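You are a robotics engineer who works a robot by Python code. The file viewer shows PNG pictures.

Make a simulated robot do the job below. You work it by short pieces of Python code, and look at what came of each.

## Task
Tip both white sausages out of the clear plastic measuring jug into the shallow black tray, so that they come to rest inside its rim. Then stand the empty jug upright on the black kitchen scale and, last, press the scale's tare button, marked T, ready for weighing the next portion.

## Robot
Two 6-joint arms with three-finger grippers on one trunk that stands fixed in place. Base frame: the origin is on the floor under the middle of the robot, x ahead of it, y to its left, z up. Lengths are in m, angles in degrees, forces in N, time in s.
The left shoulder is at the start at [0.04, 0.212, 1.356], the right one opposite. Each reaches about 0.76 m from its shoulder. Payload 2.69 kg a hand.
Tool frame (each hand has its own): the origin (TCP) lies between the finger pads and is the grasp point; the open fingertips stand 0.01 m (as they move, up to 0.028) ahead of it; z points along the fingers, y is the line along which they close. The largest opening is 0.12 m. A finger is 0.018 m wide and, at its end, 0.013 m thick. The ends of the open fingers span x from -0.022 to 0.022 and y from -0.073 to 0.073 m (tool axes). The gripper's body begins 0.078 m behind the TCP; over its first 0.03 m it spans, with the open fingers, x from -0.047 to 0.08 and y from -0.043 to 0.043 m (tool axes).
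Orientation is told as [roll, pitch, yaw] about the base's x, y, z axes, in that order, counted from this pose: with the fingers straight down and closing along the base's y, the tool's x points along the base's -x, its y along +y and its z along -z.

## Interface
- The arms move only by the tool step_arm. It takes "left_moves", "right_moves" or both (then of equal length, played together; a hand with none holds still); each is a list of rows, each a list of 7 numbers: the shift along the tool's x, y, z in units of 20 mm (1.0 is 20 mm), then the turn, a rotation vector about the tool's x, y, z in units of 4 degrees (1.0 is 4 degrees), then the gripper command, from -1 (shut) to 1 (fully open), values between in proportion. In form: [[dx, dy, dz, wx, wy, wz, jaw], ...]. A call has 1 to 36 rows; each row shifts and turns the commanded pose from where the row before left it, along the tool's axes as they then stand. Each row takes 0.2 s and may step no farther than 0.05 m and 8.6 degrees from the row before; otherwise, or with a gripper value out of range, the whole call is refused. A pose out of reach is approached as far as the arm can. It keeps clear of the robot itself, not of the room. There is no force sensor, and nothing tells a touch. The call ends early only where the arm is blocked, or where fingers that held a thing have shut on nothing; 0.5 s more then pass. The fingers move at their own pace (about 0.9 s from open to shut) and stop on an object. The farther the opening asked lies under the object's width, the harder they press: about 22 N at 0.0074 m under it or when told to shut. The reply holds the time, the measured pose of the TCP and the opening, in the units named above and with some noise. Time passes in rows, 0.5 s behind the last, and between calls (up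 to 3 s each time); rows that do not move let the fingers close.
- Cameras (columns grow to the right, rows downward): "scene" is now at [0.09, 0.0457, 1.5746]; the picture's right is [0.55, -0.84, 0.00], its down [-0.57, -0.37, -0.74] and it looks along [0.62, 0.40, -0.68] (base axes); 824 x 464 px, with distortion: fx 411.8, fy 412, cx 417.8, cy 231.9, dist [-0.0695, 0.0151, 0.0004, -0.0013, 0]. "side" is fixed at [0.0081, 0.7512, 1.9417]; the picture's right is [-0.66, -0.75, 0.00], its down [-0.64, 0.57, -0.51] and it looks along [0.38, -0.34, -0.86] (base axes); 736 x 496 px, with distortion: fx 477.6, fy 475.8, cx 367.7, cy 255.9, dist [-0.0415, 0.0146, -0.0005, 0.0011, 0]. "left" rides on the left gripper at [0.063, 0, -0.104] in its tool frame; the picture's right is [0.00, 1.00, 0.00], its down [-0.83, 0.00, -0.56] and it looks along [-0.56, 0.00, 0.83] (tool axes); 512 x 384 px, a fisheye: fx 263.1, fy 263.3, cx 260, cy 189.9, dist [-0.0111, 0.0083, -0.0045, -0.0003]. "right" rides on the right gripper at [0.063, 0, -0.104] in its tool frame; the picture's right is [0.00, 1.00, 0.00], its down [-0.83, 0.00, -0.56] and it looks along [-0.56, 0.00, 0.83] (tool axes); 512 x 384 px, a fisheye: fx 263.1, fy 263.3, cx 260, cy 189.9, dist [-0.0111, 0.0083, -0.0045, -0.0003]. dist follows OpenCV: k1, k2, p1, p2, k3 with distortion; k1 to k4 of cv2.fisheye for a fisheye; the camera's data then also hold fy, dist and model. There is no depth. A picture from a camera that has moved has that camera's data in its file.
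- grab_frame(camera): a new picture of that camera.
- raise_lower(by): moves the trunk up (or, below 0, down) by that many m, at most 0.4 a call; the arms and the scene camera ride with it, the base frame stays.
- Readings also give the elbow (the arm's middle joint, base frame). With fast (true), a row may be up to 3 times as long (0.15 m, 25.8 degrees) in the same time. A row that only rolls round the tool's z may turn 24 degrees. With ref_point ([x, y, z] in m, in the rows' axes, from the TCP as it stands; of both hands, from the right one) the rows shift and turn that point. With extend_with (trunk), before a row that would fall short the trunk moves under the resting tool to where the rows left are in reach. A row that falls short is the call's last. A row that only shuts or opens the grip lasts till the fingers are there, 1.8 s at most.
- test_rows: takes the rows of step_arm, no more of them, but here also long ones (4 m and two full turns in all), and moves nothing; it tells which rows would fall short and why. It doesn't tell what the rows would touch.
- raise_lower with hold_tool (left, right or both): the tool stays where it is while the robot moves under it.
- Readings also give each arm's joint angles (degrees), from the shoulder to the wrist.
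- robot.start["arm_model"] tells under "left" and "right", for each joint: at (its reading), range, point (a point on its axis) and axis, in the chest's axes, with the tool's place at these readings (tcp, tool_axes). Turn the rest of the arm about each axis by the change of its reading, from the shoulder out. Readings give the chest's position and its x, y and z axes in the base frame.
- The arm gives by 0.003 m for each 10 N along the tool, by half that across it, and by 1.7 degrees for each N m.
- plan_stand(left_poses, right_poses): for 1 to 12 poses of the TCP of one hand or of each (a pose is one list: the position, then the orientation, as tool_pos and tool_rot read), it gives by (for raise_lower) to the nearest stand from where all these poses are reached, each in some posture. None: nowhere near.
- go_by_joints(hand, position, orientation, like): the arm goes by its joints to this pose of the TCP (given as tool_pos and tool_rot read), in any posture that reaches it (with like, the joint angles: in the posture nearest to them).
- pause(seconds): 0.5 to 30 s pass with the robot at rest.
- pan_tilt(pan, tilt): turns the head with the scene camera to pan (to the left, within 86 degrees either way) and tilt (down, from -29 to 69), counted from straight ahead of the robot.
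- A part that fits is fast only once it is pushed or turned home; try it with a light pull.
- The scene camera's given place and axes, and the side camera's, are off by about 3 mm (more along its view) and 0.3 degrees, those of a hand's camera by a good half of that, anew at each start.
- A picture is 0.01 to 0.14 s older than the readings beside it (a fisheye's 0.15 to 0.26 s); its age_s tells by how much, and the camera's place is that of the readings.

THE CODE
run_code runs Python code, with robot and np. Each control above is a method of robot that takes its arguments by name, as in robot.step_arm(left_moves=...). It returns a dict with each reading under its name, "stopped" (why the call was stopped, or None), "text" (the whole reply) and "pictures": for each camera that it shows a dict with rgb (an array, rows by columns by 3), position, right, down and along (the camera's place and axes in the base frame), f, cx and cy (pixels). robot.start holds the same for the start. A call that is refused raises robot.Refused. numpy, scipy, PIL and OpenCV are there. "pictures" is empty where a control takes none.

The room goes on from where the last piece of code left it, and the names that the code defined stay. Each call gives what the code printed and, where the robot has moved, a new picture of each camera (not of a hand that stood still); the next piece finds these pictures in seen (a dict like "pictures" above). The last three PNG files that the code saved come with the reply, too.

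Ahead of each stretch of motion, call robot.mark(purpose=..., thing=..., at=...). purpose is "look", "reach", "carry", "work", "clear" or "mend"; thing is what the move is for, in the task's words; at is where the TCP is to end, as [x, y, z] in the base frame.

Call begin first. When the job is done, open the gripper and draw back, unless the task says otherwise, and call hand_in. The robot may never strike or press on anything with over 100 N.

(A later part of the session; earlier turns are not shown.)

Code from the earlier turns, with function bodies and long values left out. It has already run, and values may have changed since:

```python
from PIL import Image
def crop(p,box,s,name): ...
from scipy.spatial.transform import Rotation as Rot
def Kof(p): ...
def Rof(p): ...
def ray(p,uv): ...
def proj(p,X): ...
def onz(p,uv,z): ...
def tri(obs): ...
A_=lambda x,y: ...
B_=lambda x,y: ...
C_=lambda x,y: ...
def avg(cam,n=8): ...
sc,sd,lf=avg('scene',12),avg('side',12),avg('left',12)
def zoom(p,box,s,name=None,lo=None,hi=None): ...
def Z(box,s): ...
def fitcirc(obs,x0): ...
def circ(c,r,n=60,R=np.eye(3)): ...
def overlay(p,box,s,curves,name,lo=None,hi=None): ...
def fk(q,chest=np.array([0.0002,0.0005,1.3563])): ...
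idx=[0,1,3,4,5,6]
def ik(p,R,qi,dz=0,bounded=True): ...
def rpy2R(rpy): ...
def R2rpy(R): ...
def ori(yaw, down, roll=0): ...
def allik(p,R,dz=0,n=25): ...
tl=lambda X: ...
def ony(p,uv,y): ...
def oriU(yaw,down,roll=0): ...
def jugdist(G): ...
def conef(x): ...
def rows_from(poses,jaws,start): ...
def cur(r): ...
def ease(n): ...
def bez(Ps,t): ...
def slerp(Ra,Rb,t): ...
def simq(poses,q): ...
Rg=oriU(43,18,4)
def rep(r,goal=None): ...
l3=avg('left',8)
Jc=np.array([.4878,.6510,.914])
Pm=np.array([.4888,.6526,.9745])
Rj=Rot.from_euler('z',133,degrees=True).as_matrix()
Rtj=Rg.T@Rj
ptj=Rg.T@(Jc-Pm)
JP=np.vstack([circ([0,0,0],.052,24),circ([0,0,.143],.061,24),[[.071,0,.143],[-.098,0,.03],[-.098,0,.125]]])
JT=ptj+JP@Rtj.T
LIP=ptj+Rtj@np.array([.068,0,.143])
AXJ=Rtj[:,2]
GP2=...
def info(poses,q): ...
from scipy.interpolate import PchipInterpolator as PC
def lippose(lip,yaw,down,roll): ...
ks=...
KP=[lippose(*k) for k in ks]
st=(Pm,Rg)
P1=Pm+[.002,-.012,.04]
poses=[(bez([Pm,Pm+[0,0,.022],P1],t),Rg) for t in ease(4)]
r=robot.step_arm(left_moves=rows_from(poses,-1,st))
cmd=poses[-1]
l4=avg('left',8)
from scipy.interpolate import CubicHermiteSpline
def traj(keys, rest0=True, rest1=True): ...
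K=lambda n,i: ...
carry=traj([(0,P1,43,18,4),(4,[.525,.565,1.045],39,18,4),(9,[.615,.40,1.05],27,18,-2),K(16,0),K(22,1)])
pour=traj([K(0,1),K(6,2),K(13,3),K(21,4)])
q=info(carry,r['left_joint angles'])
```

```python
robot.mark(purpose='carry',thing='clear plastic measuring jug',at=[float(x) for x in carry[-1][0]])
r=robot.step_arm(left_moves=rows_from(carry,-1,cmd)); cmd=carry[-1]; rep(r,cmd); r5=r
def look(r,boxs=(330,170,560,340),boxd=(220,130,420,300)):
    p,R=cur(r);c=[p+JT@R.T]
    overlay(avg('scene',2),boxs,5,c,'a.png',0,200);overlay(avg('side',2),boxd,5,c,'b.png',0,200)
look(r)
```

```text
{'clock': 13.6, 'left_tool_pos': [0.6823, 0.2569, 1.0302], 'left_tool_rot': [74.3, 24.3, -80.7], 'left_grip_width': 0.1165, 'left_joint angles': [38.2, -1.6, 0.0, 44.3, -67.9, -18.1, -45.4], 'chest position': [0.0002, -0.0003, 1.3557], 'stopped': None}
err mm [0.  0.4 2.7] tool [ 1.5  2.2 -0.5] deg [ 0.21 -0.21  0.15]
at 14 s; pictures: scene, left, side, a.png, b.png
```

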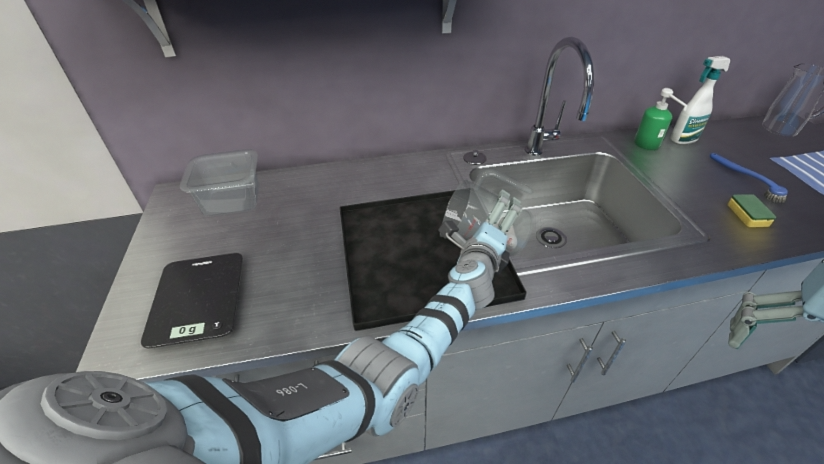

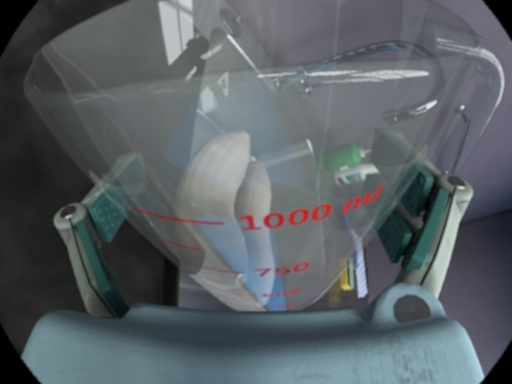

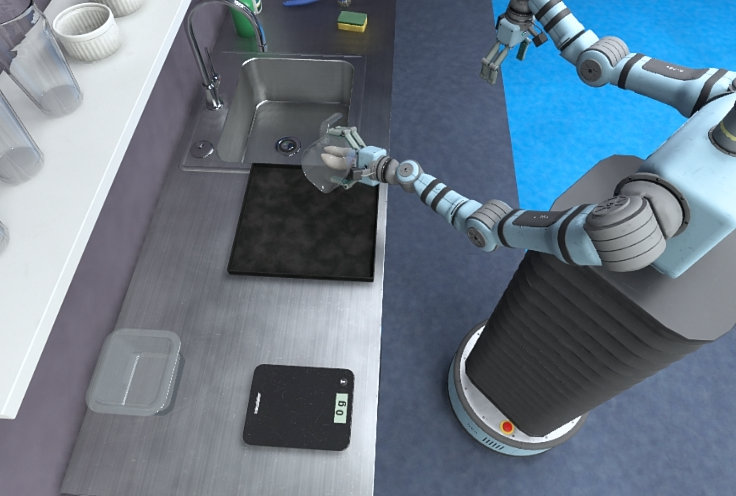

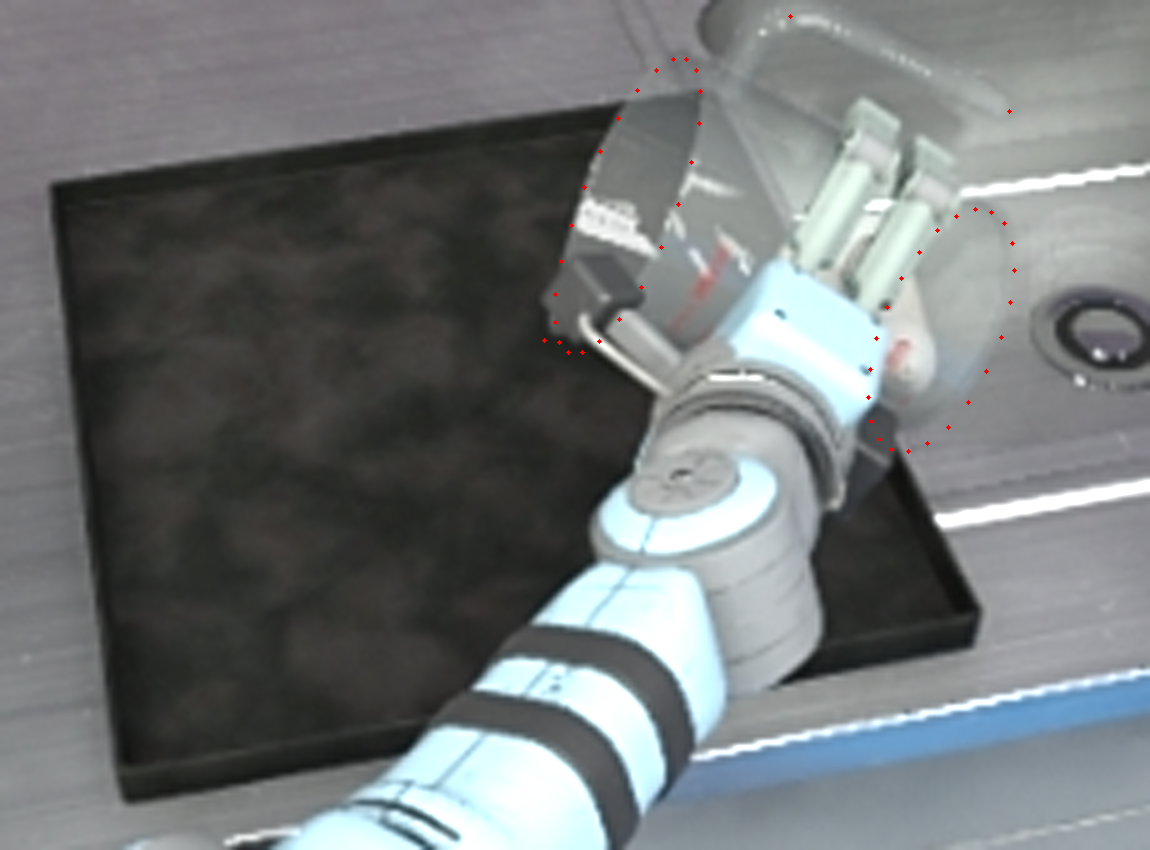

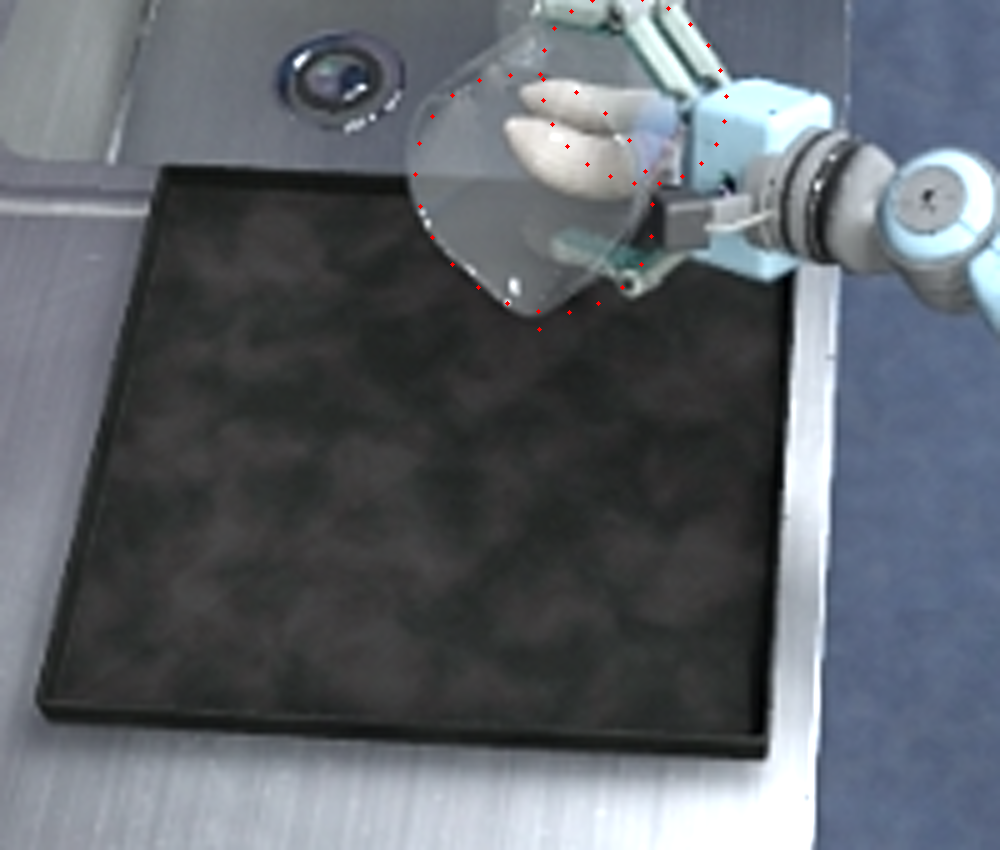

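```python
robot.mark(purpose='work',thing='tip the white sausages into the shallow black tray',at=[float(x) for x in pour[-1][0]])
r=robot.step_arm(left_moves=rows_from(pour,-1,cmd)); cmd=pour[-1]; rep(r,cmd); r6=r
zoom(avg('scene',2),(330,170,560,340),5,'a.png',0,200);zoom(avg('side',2),(220,120,420,300),5,'b.png',0,220);
```

```text
{'clock': 18.0, 'left_tool_pos': [0.6791, 0.312, 1.0443], 'left_tool_rot': [79.3, -31.5, -69.5], 'left_grip_width': 0.1165, 'left_joint angles': [36.5, 5.2, 0.0, 45.9, -76.2, -11.2, 24.1], 'chest position': [0.0008, -0.0001, 1.3557], 'stopped': None}
err mm [-0.1  0.5  1.4] tool [-0.3  1.4 -0.2] deg [ 0.16 -0.06  0.07]
at 18 s; pictures: scene, left, side, a.png, b.png
```

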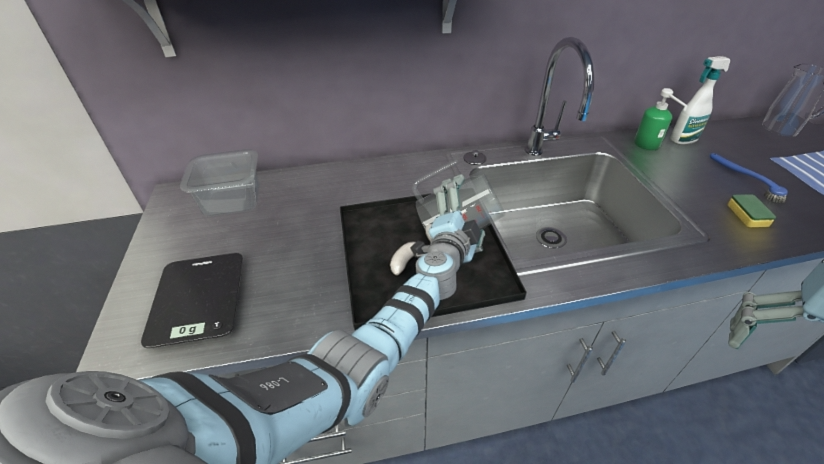

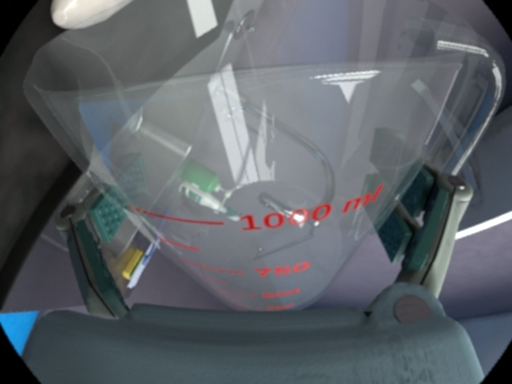

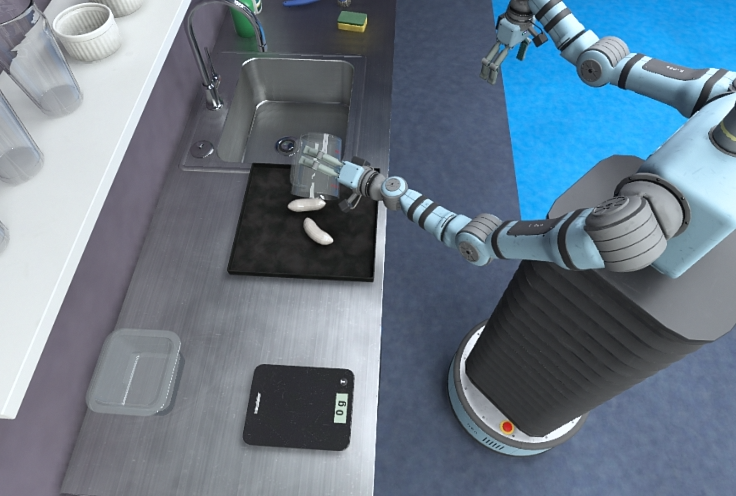

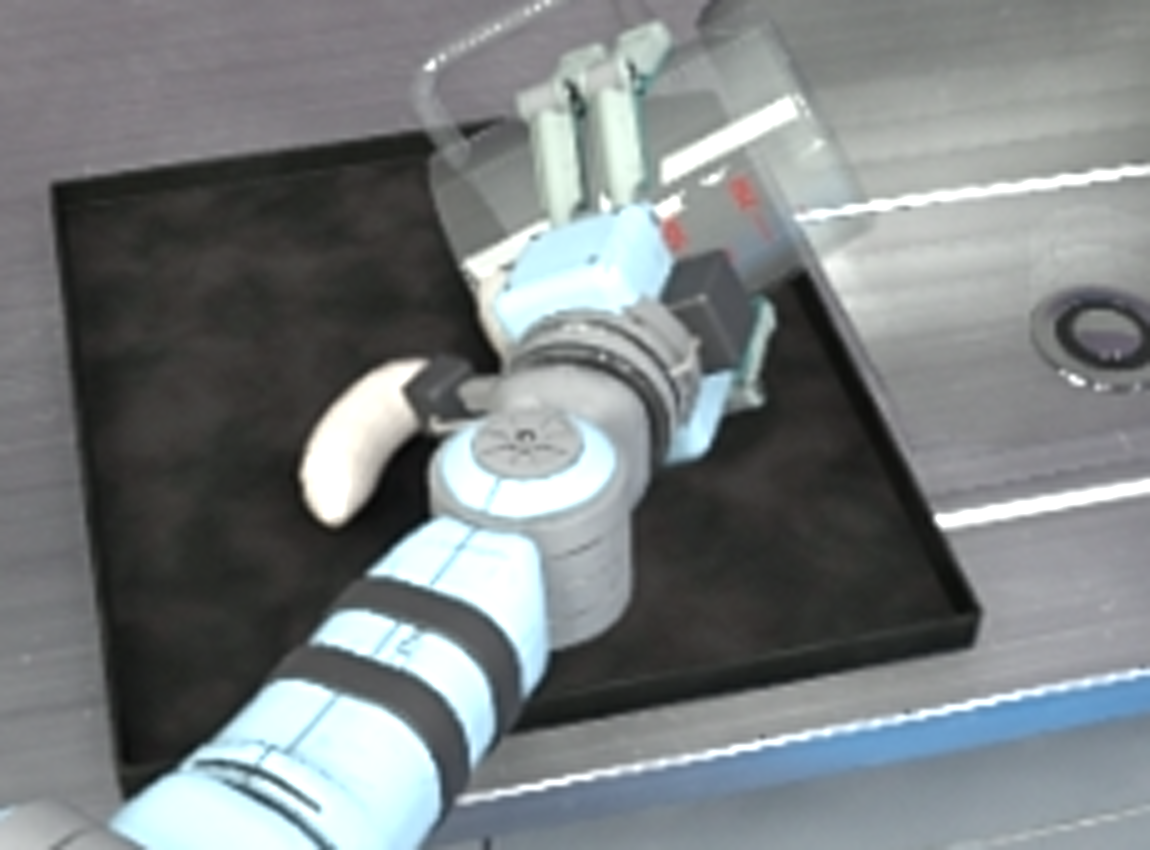

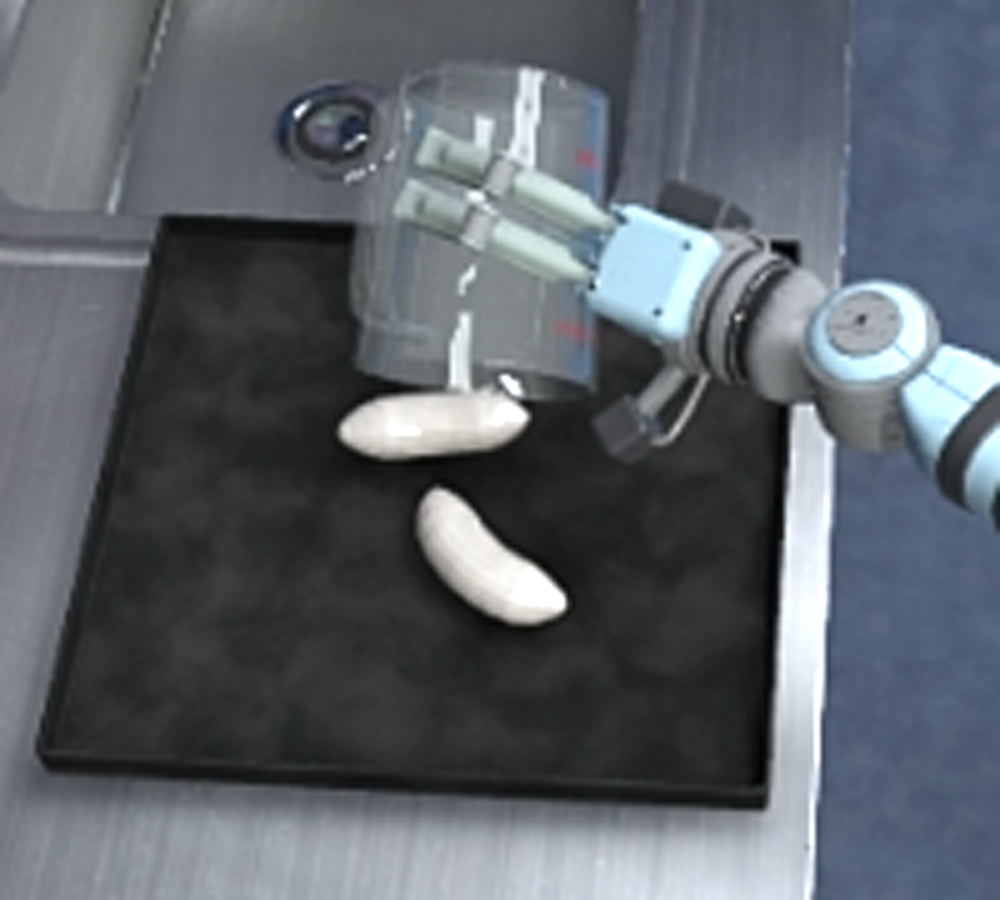

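```python
def blob(p,box,thr=.5):
    g=p['f64'].mean(2)[box[1]:box[3],box[0]:box[2]];w=np.clip(g-(np.median(g)+thr*(g.max()-np.median(g))*.5),0,None)
    yy,xx=np.mgrid[box[1]:box[3],box[0]:box[2]];return (float((w*xx).sum()/w.sum()),float((w*yy).sum()/w.sum()))
lo=[(sc,blob(sc,(188,260,217,269))),(sd,blob(sd,(252,389,264,418))),(lf,blob(lf,(422,90,446,111))),(l3,blob(l3,(12,257,48,275))),(l4,blob(l4,(34,268,72,288)))]
print([o[1] for o in lo]);print(tri(lo));print(tri(lo[2:]));print(tri(lo[:2]))
Ps=np.array([.288,.713,.932])+[0,0,.0605]
back=traj([(0,cmd[0],15,9,-122),(5,[.668,.322,1.078],17,12,-103),(12,[.56,.455,1.078],35,16,-55),(20,[.375,.635,1.055],66,18,-8),(25,Ps+[.006,-.006,.03],79,18,4),(29,Ps+[0,0,.006],80,18,4)])
info(back,r['left_joint angles'])
print(robot.test_rows(left_moves=rows_from(back,-1,cmd))['text'])
```

```text
[(202.39959306939258, 262.9182641137601), (257.2110189762192, 402.58777391712005), (435.49453153195566, 102.03529659443372), (29.387803579896715, 265.89554143653413), (52.295019209639904, 276.8930750006136)]
(array([0.3377, 0.7647, 0.9318]), [array([-0.3, -0.1]), array([1.1, 0.8]), array([-1. ,  0.6]), array([ 0.1, -2.4]), array([-0.8, -0.8])])
(array([0.3359, 0.7668, 0.9295]), [array([-0.7, -0.5]), array([ 0.3, -1.6]), array([-1. , -0.3])])
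(array([0.3397, 0.7655, 0.9306]), [array([ 0.4, -0.4]), array([0.3, 0.4])])
[0.679 0.312 1.047] [ 36.   5.  47. -73. -12.  20.] 0.0 tilt 119 az 132 off -22 lip [0.631 0.325 0.952] jmin 0.950 gmin 0.977 wr 1.082 
[0.677 0.313 1.055] [ 35.   5.  51. -57. -14.   0.] 0.0 tilt 116 az 131 off -21 lip [0.627 0.332 0.963] jmin 0.960 gmin 0.984 wr 1.093 0.009 3.2
[0.675 0.316 1.066] [ 34.   6.  56. -44. -17. -17.] 0.0 tilt 112 az 130 off -20 lip [0.622 0.341 0.977] jmin 0.974 gmin 0.993 wr 1.106 0.011 4.5
[0.672 0.319 1.074] [ 34.   6.  60. -36. -20. -30.] 0.0 tilt 107 az 129 off -18 lip [0.615 0.351 0.99 ] jmin 0.987 gmin 1.001 wr 1.118 0.010 5.1
[0.668 0.322 1.078] [ 33.   6.  63. -33. -23. -38.] 0.0 tilt 102 az 129 off -17 lip [0.609 0.361 0.998] jmin 0.995 gmin 1.004 wr 1.124 0.006 5.0
[0.662 0.33  1.078] [ 32.   7.  65. -32. -25. -44.] 0.0 tilt 97 az 128 off -16 lip [0.6   0.375 1.004] jmin 1.001 gmin 1.003 wr 1.126 0.010 5.3
[0.65  0.344 1.078] [ 30.   8.  69. -30. -28. -51.] 0.0 tilt 91 az 129 off -14 lip [0.585 0.396 1.012] jmin 1.009 gmin 1.004 wr 1.128 0.018 6.3
[0.635 0.363 1.078] [ 28.  10.  73. -29. -31. -57.] 0.0 tilt 84 az 130 off -13 lip [0.566 0.421 1.022] jmin 1.019 gmin 1.004 wr 1.131 0.024 7.0
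[0.618 0.385 1.078] [ 25.  13.  77. -29. -35. -63.] 0.0 tilt 77 az 131 off -11 lip [0.544 0.448 1.033] jmin 1.015 gmin 1.004 wr 1.133 0.028 7.4
[0.599 0.409 1.078] [ 23.  15.  81. -28. -38. -68.] 0.0 tilt 70 az 133 off -10 lip [0.521 0.474 1.045] jmin 1.009 gmin 1.006 wr 1.135 0.031 7.4
[0.579 0.433 1.078] [ 20.  18.  84. -28. -42. -72.] 0.0 tilt 63 az 134 off -9 lip [0.498 0.499 1.057] jmin 1.005 gmin 1.008 wr 1.137 0.031 7.2
[0.56  0.455 1.078] [ 18.  21.  87. -28. -45. -76.] 0.0 tilt 56 az 136 off -8 lip [0.476 0.52  1.068] jmin 1.002 gmin 1.012 wr 1.139 0.029 6.6
[0.54  0.477 1.077] [ 15.  24.  89. -28. -48. -79.] 0.0 tilt 50 az 138 off -7 lip [0.454 0.54  1.079] jmin 1.000 gmin 1.015 wr 1.139 0.029 6.4
[0.517 0.5   1.076] [ 12.  27.  91. -28. -52. -81.] 0.0 tilt 44 az 141 off -6 lip [0.43  0.56  1.089] jmin 0.997 gmin 1.019 wr 1.139 0.032 6.7
[0.493 0.524 1.074] [  9.  31.  93. -28. -55. -83.] 0.0 tilt 37 az 144 off -5 lip [0.405 0.579 1.099] jmin 0.994 gmin 1.022 wr 1.138 0.034 6.8
[0.468 0.548 1.071] [  6.  35.  94. -28. -58. -85.] 0.0 tilt 31 az 147 off -4 lip [0.381 0.598 1.107] jmin 0.992 gmin 1.025 wr 1.136 0.035 6.7
[0.443 0.572 1.067] [  3.  38.  94. -27. -61. -86.] 0.0 tilt 25 az 150 off -3 lip [0.357 0.616 1.113] jmin 0.991 gmin 1.028 wr 1.134 0.035 6.4
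[0.418 0.595 1.063] [  0.  42.  94. -27. -64. -86.] 0.0 tilt 20 az 153 off -3 lip [0.335 0.633 1.118] jmin 0.989 gmin 1.030 wr 1.131 0.034 5.9
[0.395 0.616 1.059] [ -2.  45.  93. -26. -66. -86.] 0.0 tilt 15 az 155 off -2 lip [0.315 0.648 1.121] jmin 0.987 gmin 1.031 wr 1.127 0.031 5.1
[0.375 0.635 1.055] [ -4.  47.  92. -25. -67. -86.] 0.0 tilt 11 az 158 off -2 lip [0.297 0.662 1.123] jmin 0.986 gmin 1.029 wr 1.123 0.028 4.3
[0.355 0.653 1.05 ] [ -7.  49.  90. -24. -68. -85.] 0.0 tilt 8 az 161 off -1 lip [0.28  0.676 1.122] jmin 0.983 gmin 1.026 wr 1.118 0.027 3.9
[0.334 0.672 1.044] [ -8.  51.  87. -23. -68. -85.] 0.0 tilt 5 az 163 off -1 lip [0.262 0.69  1.12 ] jmin 0.979 gmin 1.021 wr 1.112 0.028 3.9
[0.315 0.688 1.036] [-10.  52.  84. -22. -68. -84.] 0.0 tilt 3 az 166 off -0 lip [0.246 0.703 1.116] jmin 0.974 gmin 1.010 wr 1.104 0.026 3.4
[0.301 0.701 1.029] [-10.  53.  81. -22. -67. -84.] 0.0 tilt 1 az 168 off -0 lip [0.234 0.713 1.111] jmin 0.968 gmin 1.001 wr 1.097 0.020 2.5
[0.294 0.707 1.022] [-10.  52.  79. -23. -66. -83.] 0.0 tilt 0 az 124 off 100 lip [0.227 0.718 1.105] jmin 0.962 gmin 0.993 wr 1.090 0.012 1.1
[0.292 0.709 1.015] [ -9.  51.  77. -24. -65. -83.] 0.0 tilt 0 az 60 off 100 lip [0.225 0.72  1.098] jmin 0.955 gmin 0.986 wr 1.083 0.008 0.4
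[0.29  0.711 1.007] [ -8.  50.  75. -26. -64. -82.] 0.0 tilt 0 az 80 off 100 lip [0.223 0.722 1.09 ] jmin 0.947 gmin 0.978 wr 1.075 0.008 0.3
[0.288 0.713 1.001] [ -8.  49.  73. -27. -63. -82.] 0.0 tilt 0 az 87 off 100 lip [0.222 0.723 1.084] jmin 0.941 gmin 0.972 wr 1.069 0.007 0.2
[0.288 0.713 0.999] [ -7.  48.  72. -27. -62. -82.] 0.0 tilt 0 az 80 off 100 lip [0.221 0.723 1.081] jmin 0.938 gmin 0.969 wr 1.066 0.003 0.1
every row is in reach
at 18 s; pictures: scene, side
```

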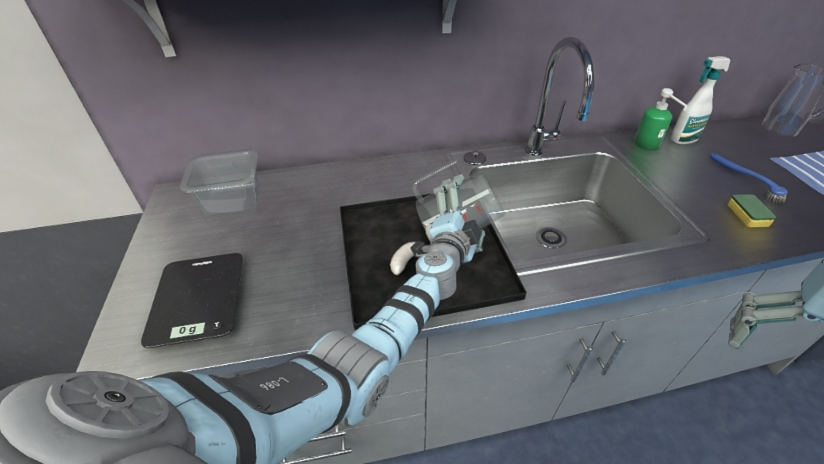

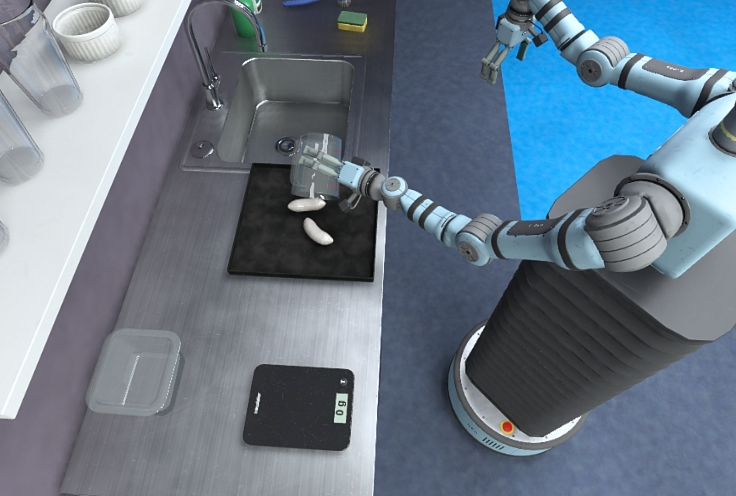

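```python
robot.mark(purpose='carry',thing='empty jug onto the black kitchen scale',at=[float(x) for x in Ps])
r=robot.step_arm(left_moves=rows_from(back,-1,cmd)); cmd=back[-1]; rep(r,cmd); r7=r
l7=avg('left',8)
def lookS():
    zoom(avg('scene',2),(110,190,290,360),6,'a.png',0,220);zoom(avg('side',3),(220,330,400,480),6,'b.png',0,230)
lookS();Image.fromarray(np.hstack([l3['rgb'],l7['rgb']])).resize((1536,576),Image.BICUBIC).save('c.png')
```

```text
{'clock': 24.3, 'left_tool_pos': [0.2891, 0.7137, 0.9986], 'left_tool_rot': [-12.1, 71.6, -112.5], 'left_grip_width': 0.1165, 'left_joint angles': [-6.9, 48.4, 0.0, 71.8, -27.5, -62.2, -81.9], 'chest position': [0.0003, 0.0003, 1.3557], 'stopped': None}
err mm [1.1 0.7 0.1] tool [0.4 0.9 0.8] deg [ 0.22  0.01 -0.08]
at 24 s; pictures: scene, left, side, a.png, b.png, c.png
```

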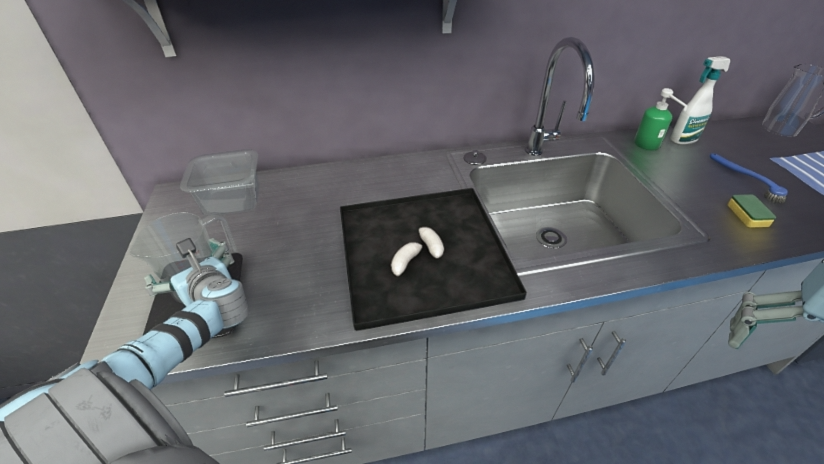

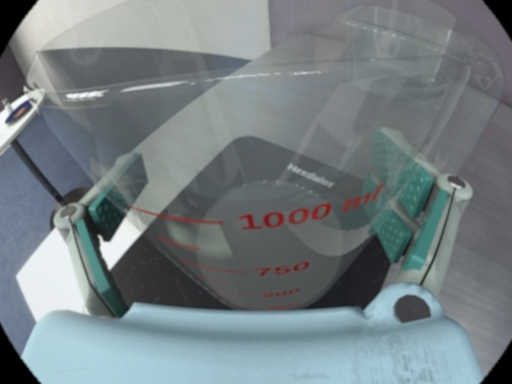

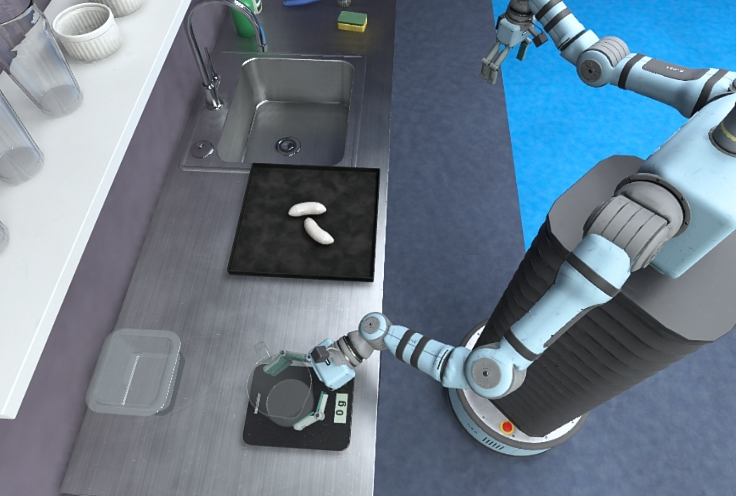

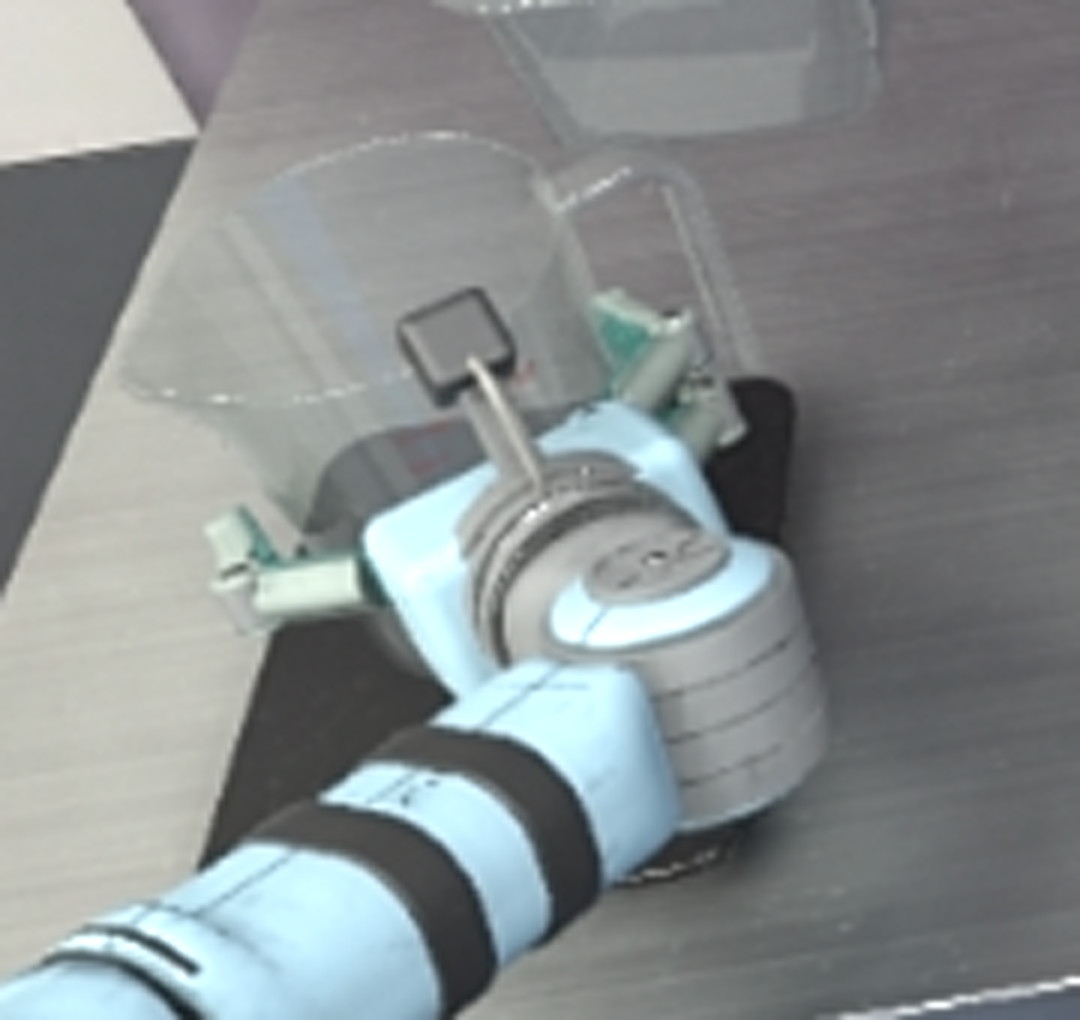

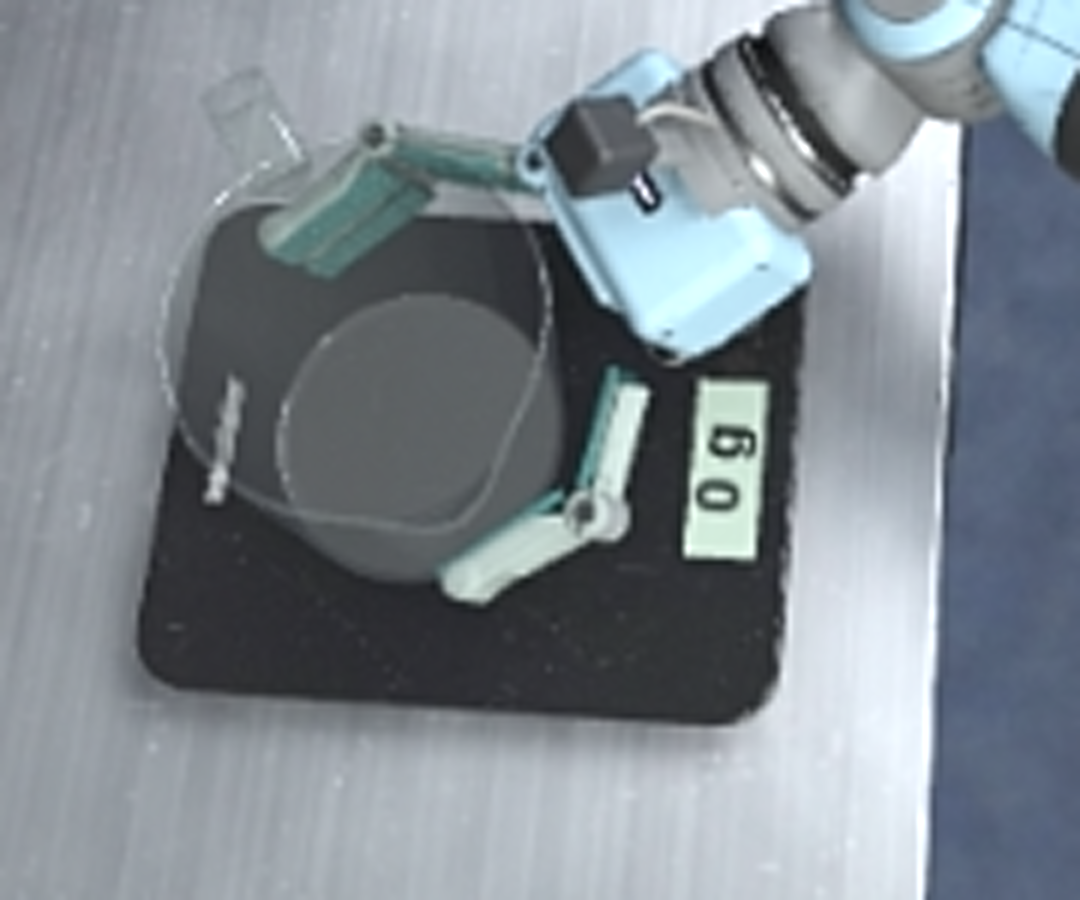

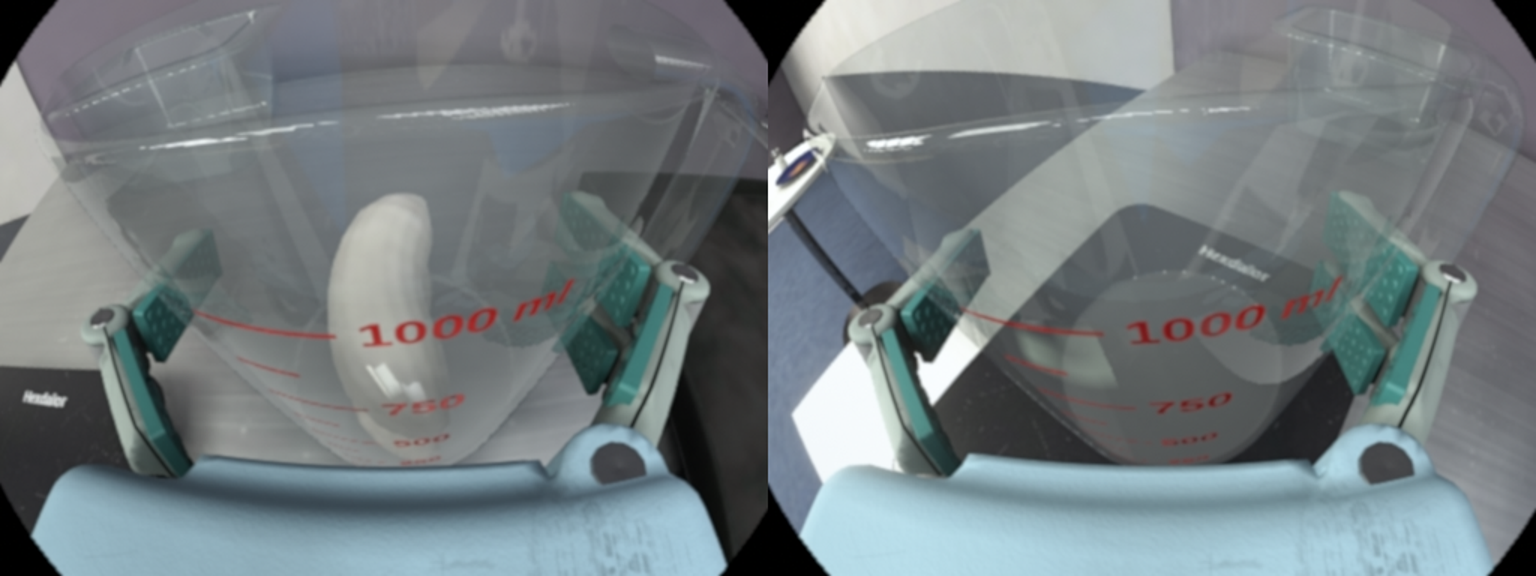

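```python
poses=[(cmd[0]+[0,0,-.006*t],cmd[1]) for t in (.5,.85,1)]
r=robot.step_arm(left_moves=rows_from(poses,-1,cmd)); cmd=poses[-1]; rep(r,cmd)
zoom(avg('side',3),(220,330,400,480),6,'b.png',0,230);
```

```text
{'clock': 25.1, 'left_tool_pos': [0.2896, 0.7126, 0.9929], 'left_tool_rot': [-12.3, 71.6, -112.7], 'left_grip_width': 0.1165, 'left_joint angles': [-6.5, 47.5, 0.0, 70.7, -28.7, -61.5, -81.5], 'chest position': [0.0007, 0.0002, 1.3556], 'stopped': None}
err mm [ 1.6 -0.4  0.4] tool [ 0.5  1.6 -0.2] deg [ 0.23  0.02 -0.02]
at 25 s; pictures: scene, left, side, b.png
```

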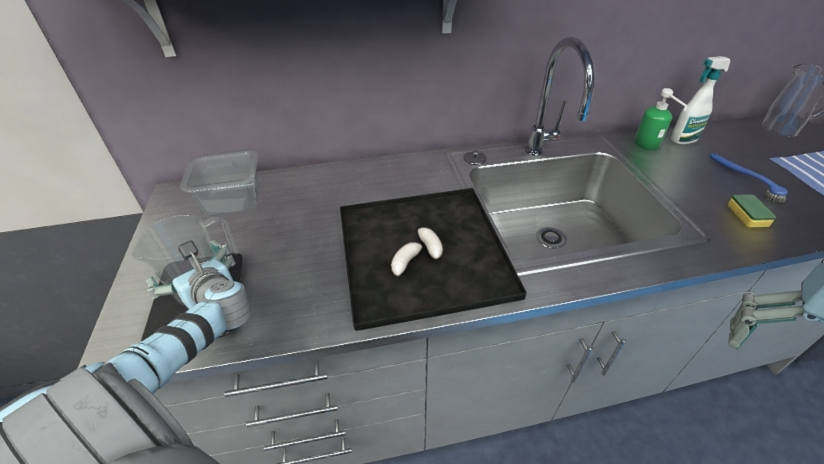

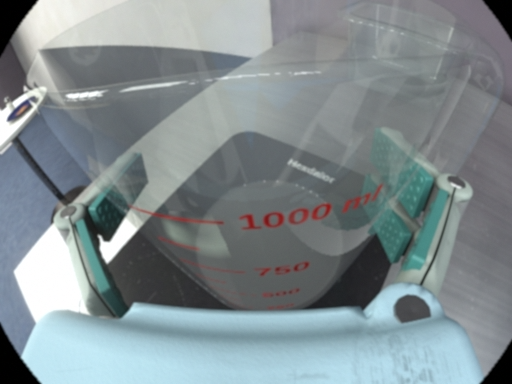

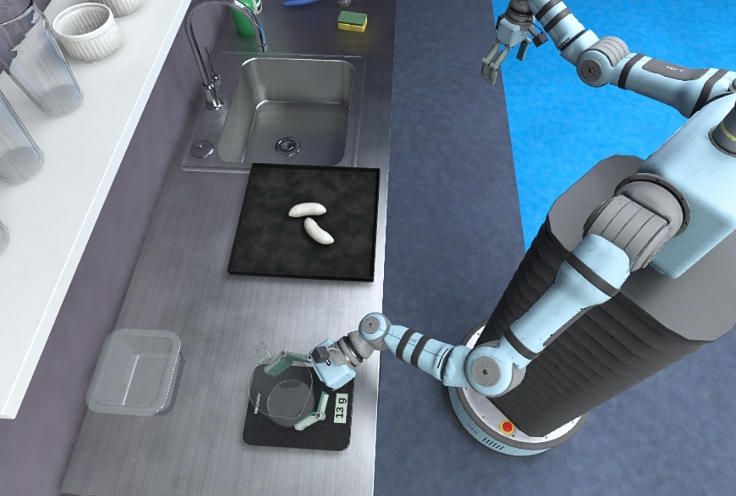

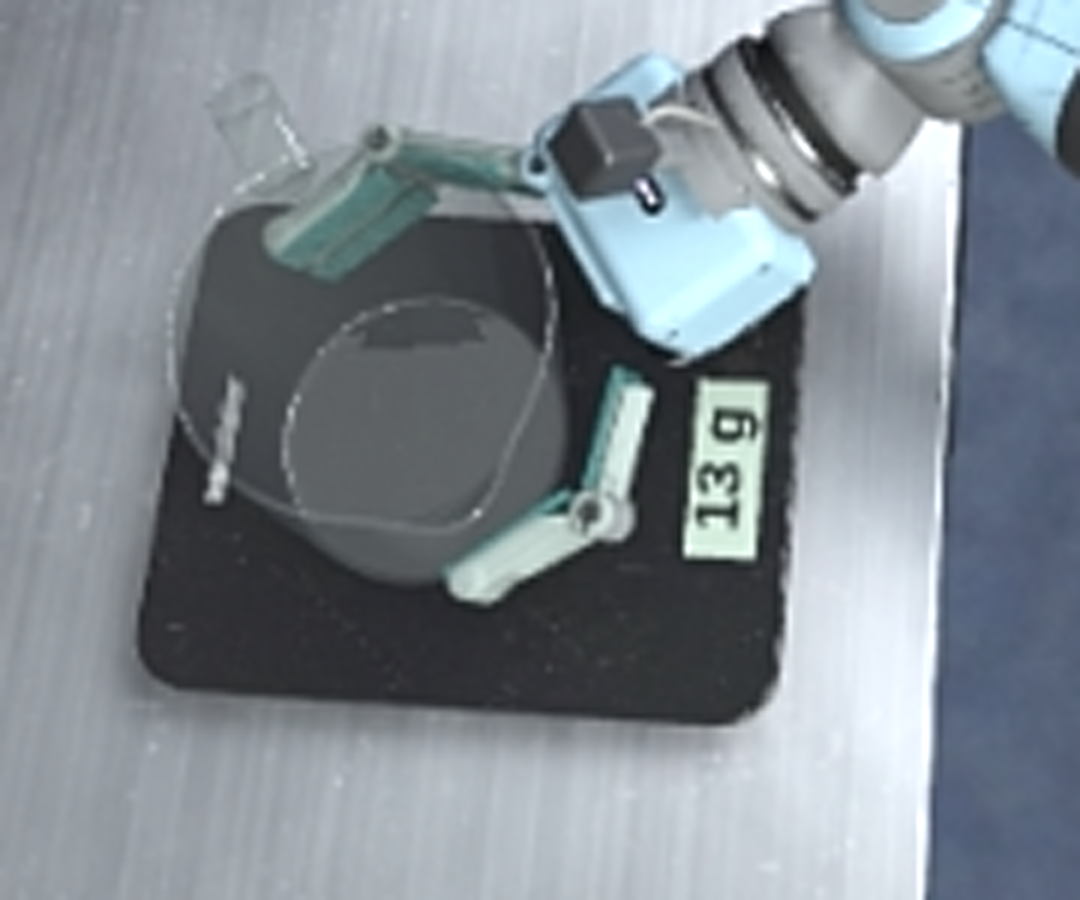

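```python
f80=np.array([np.cos(np.radians(80)),np.sin(np.radians(80)),0]); P0=cmd[0].copy()
TB=np.array([.2533,.6006,.934]); CT=np.array([-.021,.005,.026])
Rp=oriU(87,45,0); Pc=TB-Rp@CT
out=traj([(0,P0,80,18,4),(4,P0-.035*f80,80,18,4),(10,P0-.11*f80+[-.008,0,.008],84,35,2)])
hov=traj([(0,out[-1][0],84,35,2),(6,Pc+[0,0,.012],87,45,0)])
q=r['left_joint angles']
for p,R in out+hov+[(Pc,Rp)]:
    q,e=ik(p,R,q);G=p+GP2@R.T;print(p.round(3),q.round(0),round(e,1),G[:,2].min().round(3),(np.linalg.norm(G[:,:2]-P0[:2],axis=1).min()).round(3))
print(robot.test_rows(left_moves=rows_from(out+hov+[(Pc,Rp)],1,cmd))['text'])
```

```text
[0.287 0.709 0.993] [ -7.  47.   0.  71. -29. -62. -81.] 0.0 0.963 0.071
[0.286 0.701 0.993] [ -8.  47.   0.  74. -29. -64. -81.] 0.0 0.963 0.072
[0.284 0.69  0.993] [-10.  47.   0.  77. -29. -66. -81.] 0.0 0.963 0.072
[0.282 0.679 0.993] [-11.  46.   0.  80. -29. -69. -81.] 0.0 0.963 0.075
[0.279 0.666 0.993] [-13.  46.   0.  84. -27. -72. -82.] 0.0 0.964 0.079
[0.275 0.65  0.995] [-15.  47.   0.  90. -23. -76. -83.] 0.0 0.966 0.084
[0.27  0.634 0.997] [-16.  49.   0.  95. -16. -81. -83.] 0.0 0.968 0.091
[0.265 0.619 0.998] [-18.  52.   0. 100. -10. -85. -82.] 0.0 0.971 0.099
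[0.262 0.609 1.   ] [-19.  54.   0. 103.  -5. -88. -81.] 0.0 0.973 0.104
[0.261 0.605 1.001] [-19.  55.   0. 104.  -3. -89. -80.] 0.0 0.974 0.107
[0.26  0.604 0.999] [-19.  55.   0. 104.  -2. -89. -80.] 0.0 0.972 0.106
[0.258 0.603 0.995] [-20.  56.   0. 104.   1. -88. -79.] 0.0 0.969 0.105
[0.255 0.601 0.99 ] [-20.  57.   0. 104.   4. -88. -77.] 0.0 0.964 0.104
[0.251 0.599 0.985] [-21.  58.   0. 104.   8. -87. -75.] 0.0 0.96 0.103
[0.249 0.598 0.981] [-21.  59.   0. 103.  11. -86. -74.] 0.0 0.957 0.102
[0.248 0.597 0.979] [-21.  60.   0. 103.  12. -86. -74.] 0.0 0.955 0.101
[0.248 0.597 0.967] [-20.  57.   0. 101.   9. -85. -76.] 0.0 0.943 0.101
every row is in reach
at 25 s; pictures: scene, side
```

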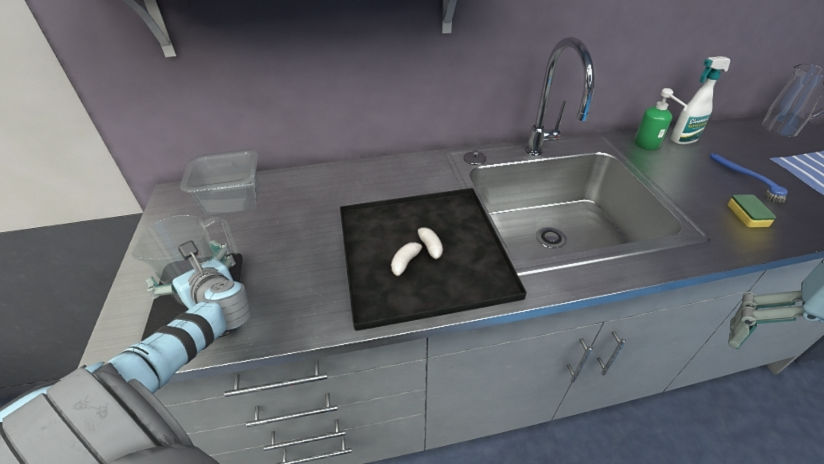

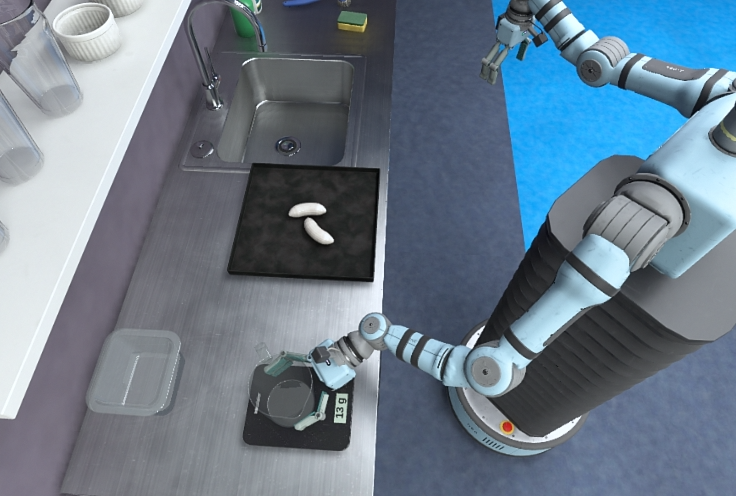

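```python
robot.mark(purpose='clear',thing='empty jug on the scale',at=[float(x) for x in out[-1][0]])
rows=[[0,0,0,0,0,0,1],[0,0,0,0,0,0,1]]+rows_from(out,1,cmd)
r=robot.step_arm(left_moves=rows); cmd=out[-1]; rep(r,cmd); r9=r
l9=avg('left',12); sd9=avg('side',3)
zoom(sd9,(220,330,400,480),6,'b.png',0,230); zoom(l9,(190,160,330,280),8,'a.png',0,200);
print(proj(l9,TB))
```

```text
{'clock': 28.8, 'left_tool_pos': [0.2611, 0.6056, 1.0002], 'left_tool_rot': [-2.8, 55.0, -99.4], 'left_grip_width': 0.12, 'left_joint angles': [-19.6, 55.3, 0.0, 104.7, -2.5, -88.8, -79.5], 'chest position': [0.0004, -0.0001, 1.3556], 'stopped': None}
err mm [ 0.2  0.9 -0.3] tool [0.3 0.1 0.9] deg [ 0.02  0.05 -0.05]
[[252.886  223.0705]]
at 29 s; pictures: scene, left, side, b.png, a.png
```

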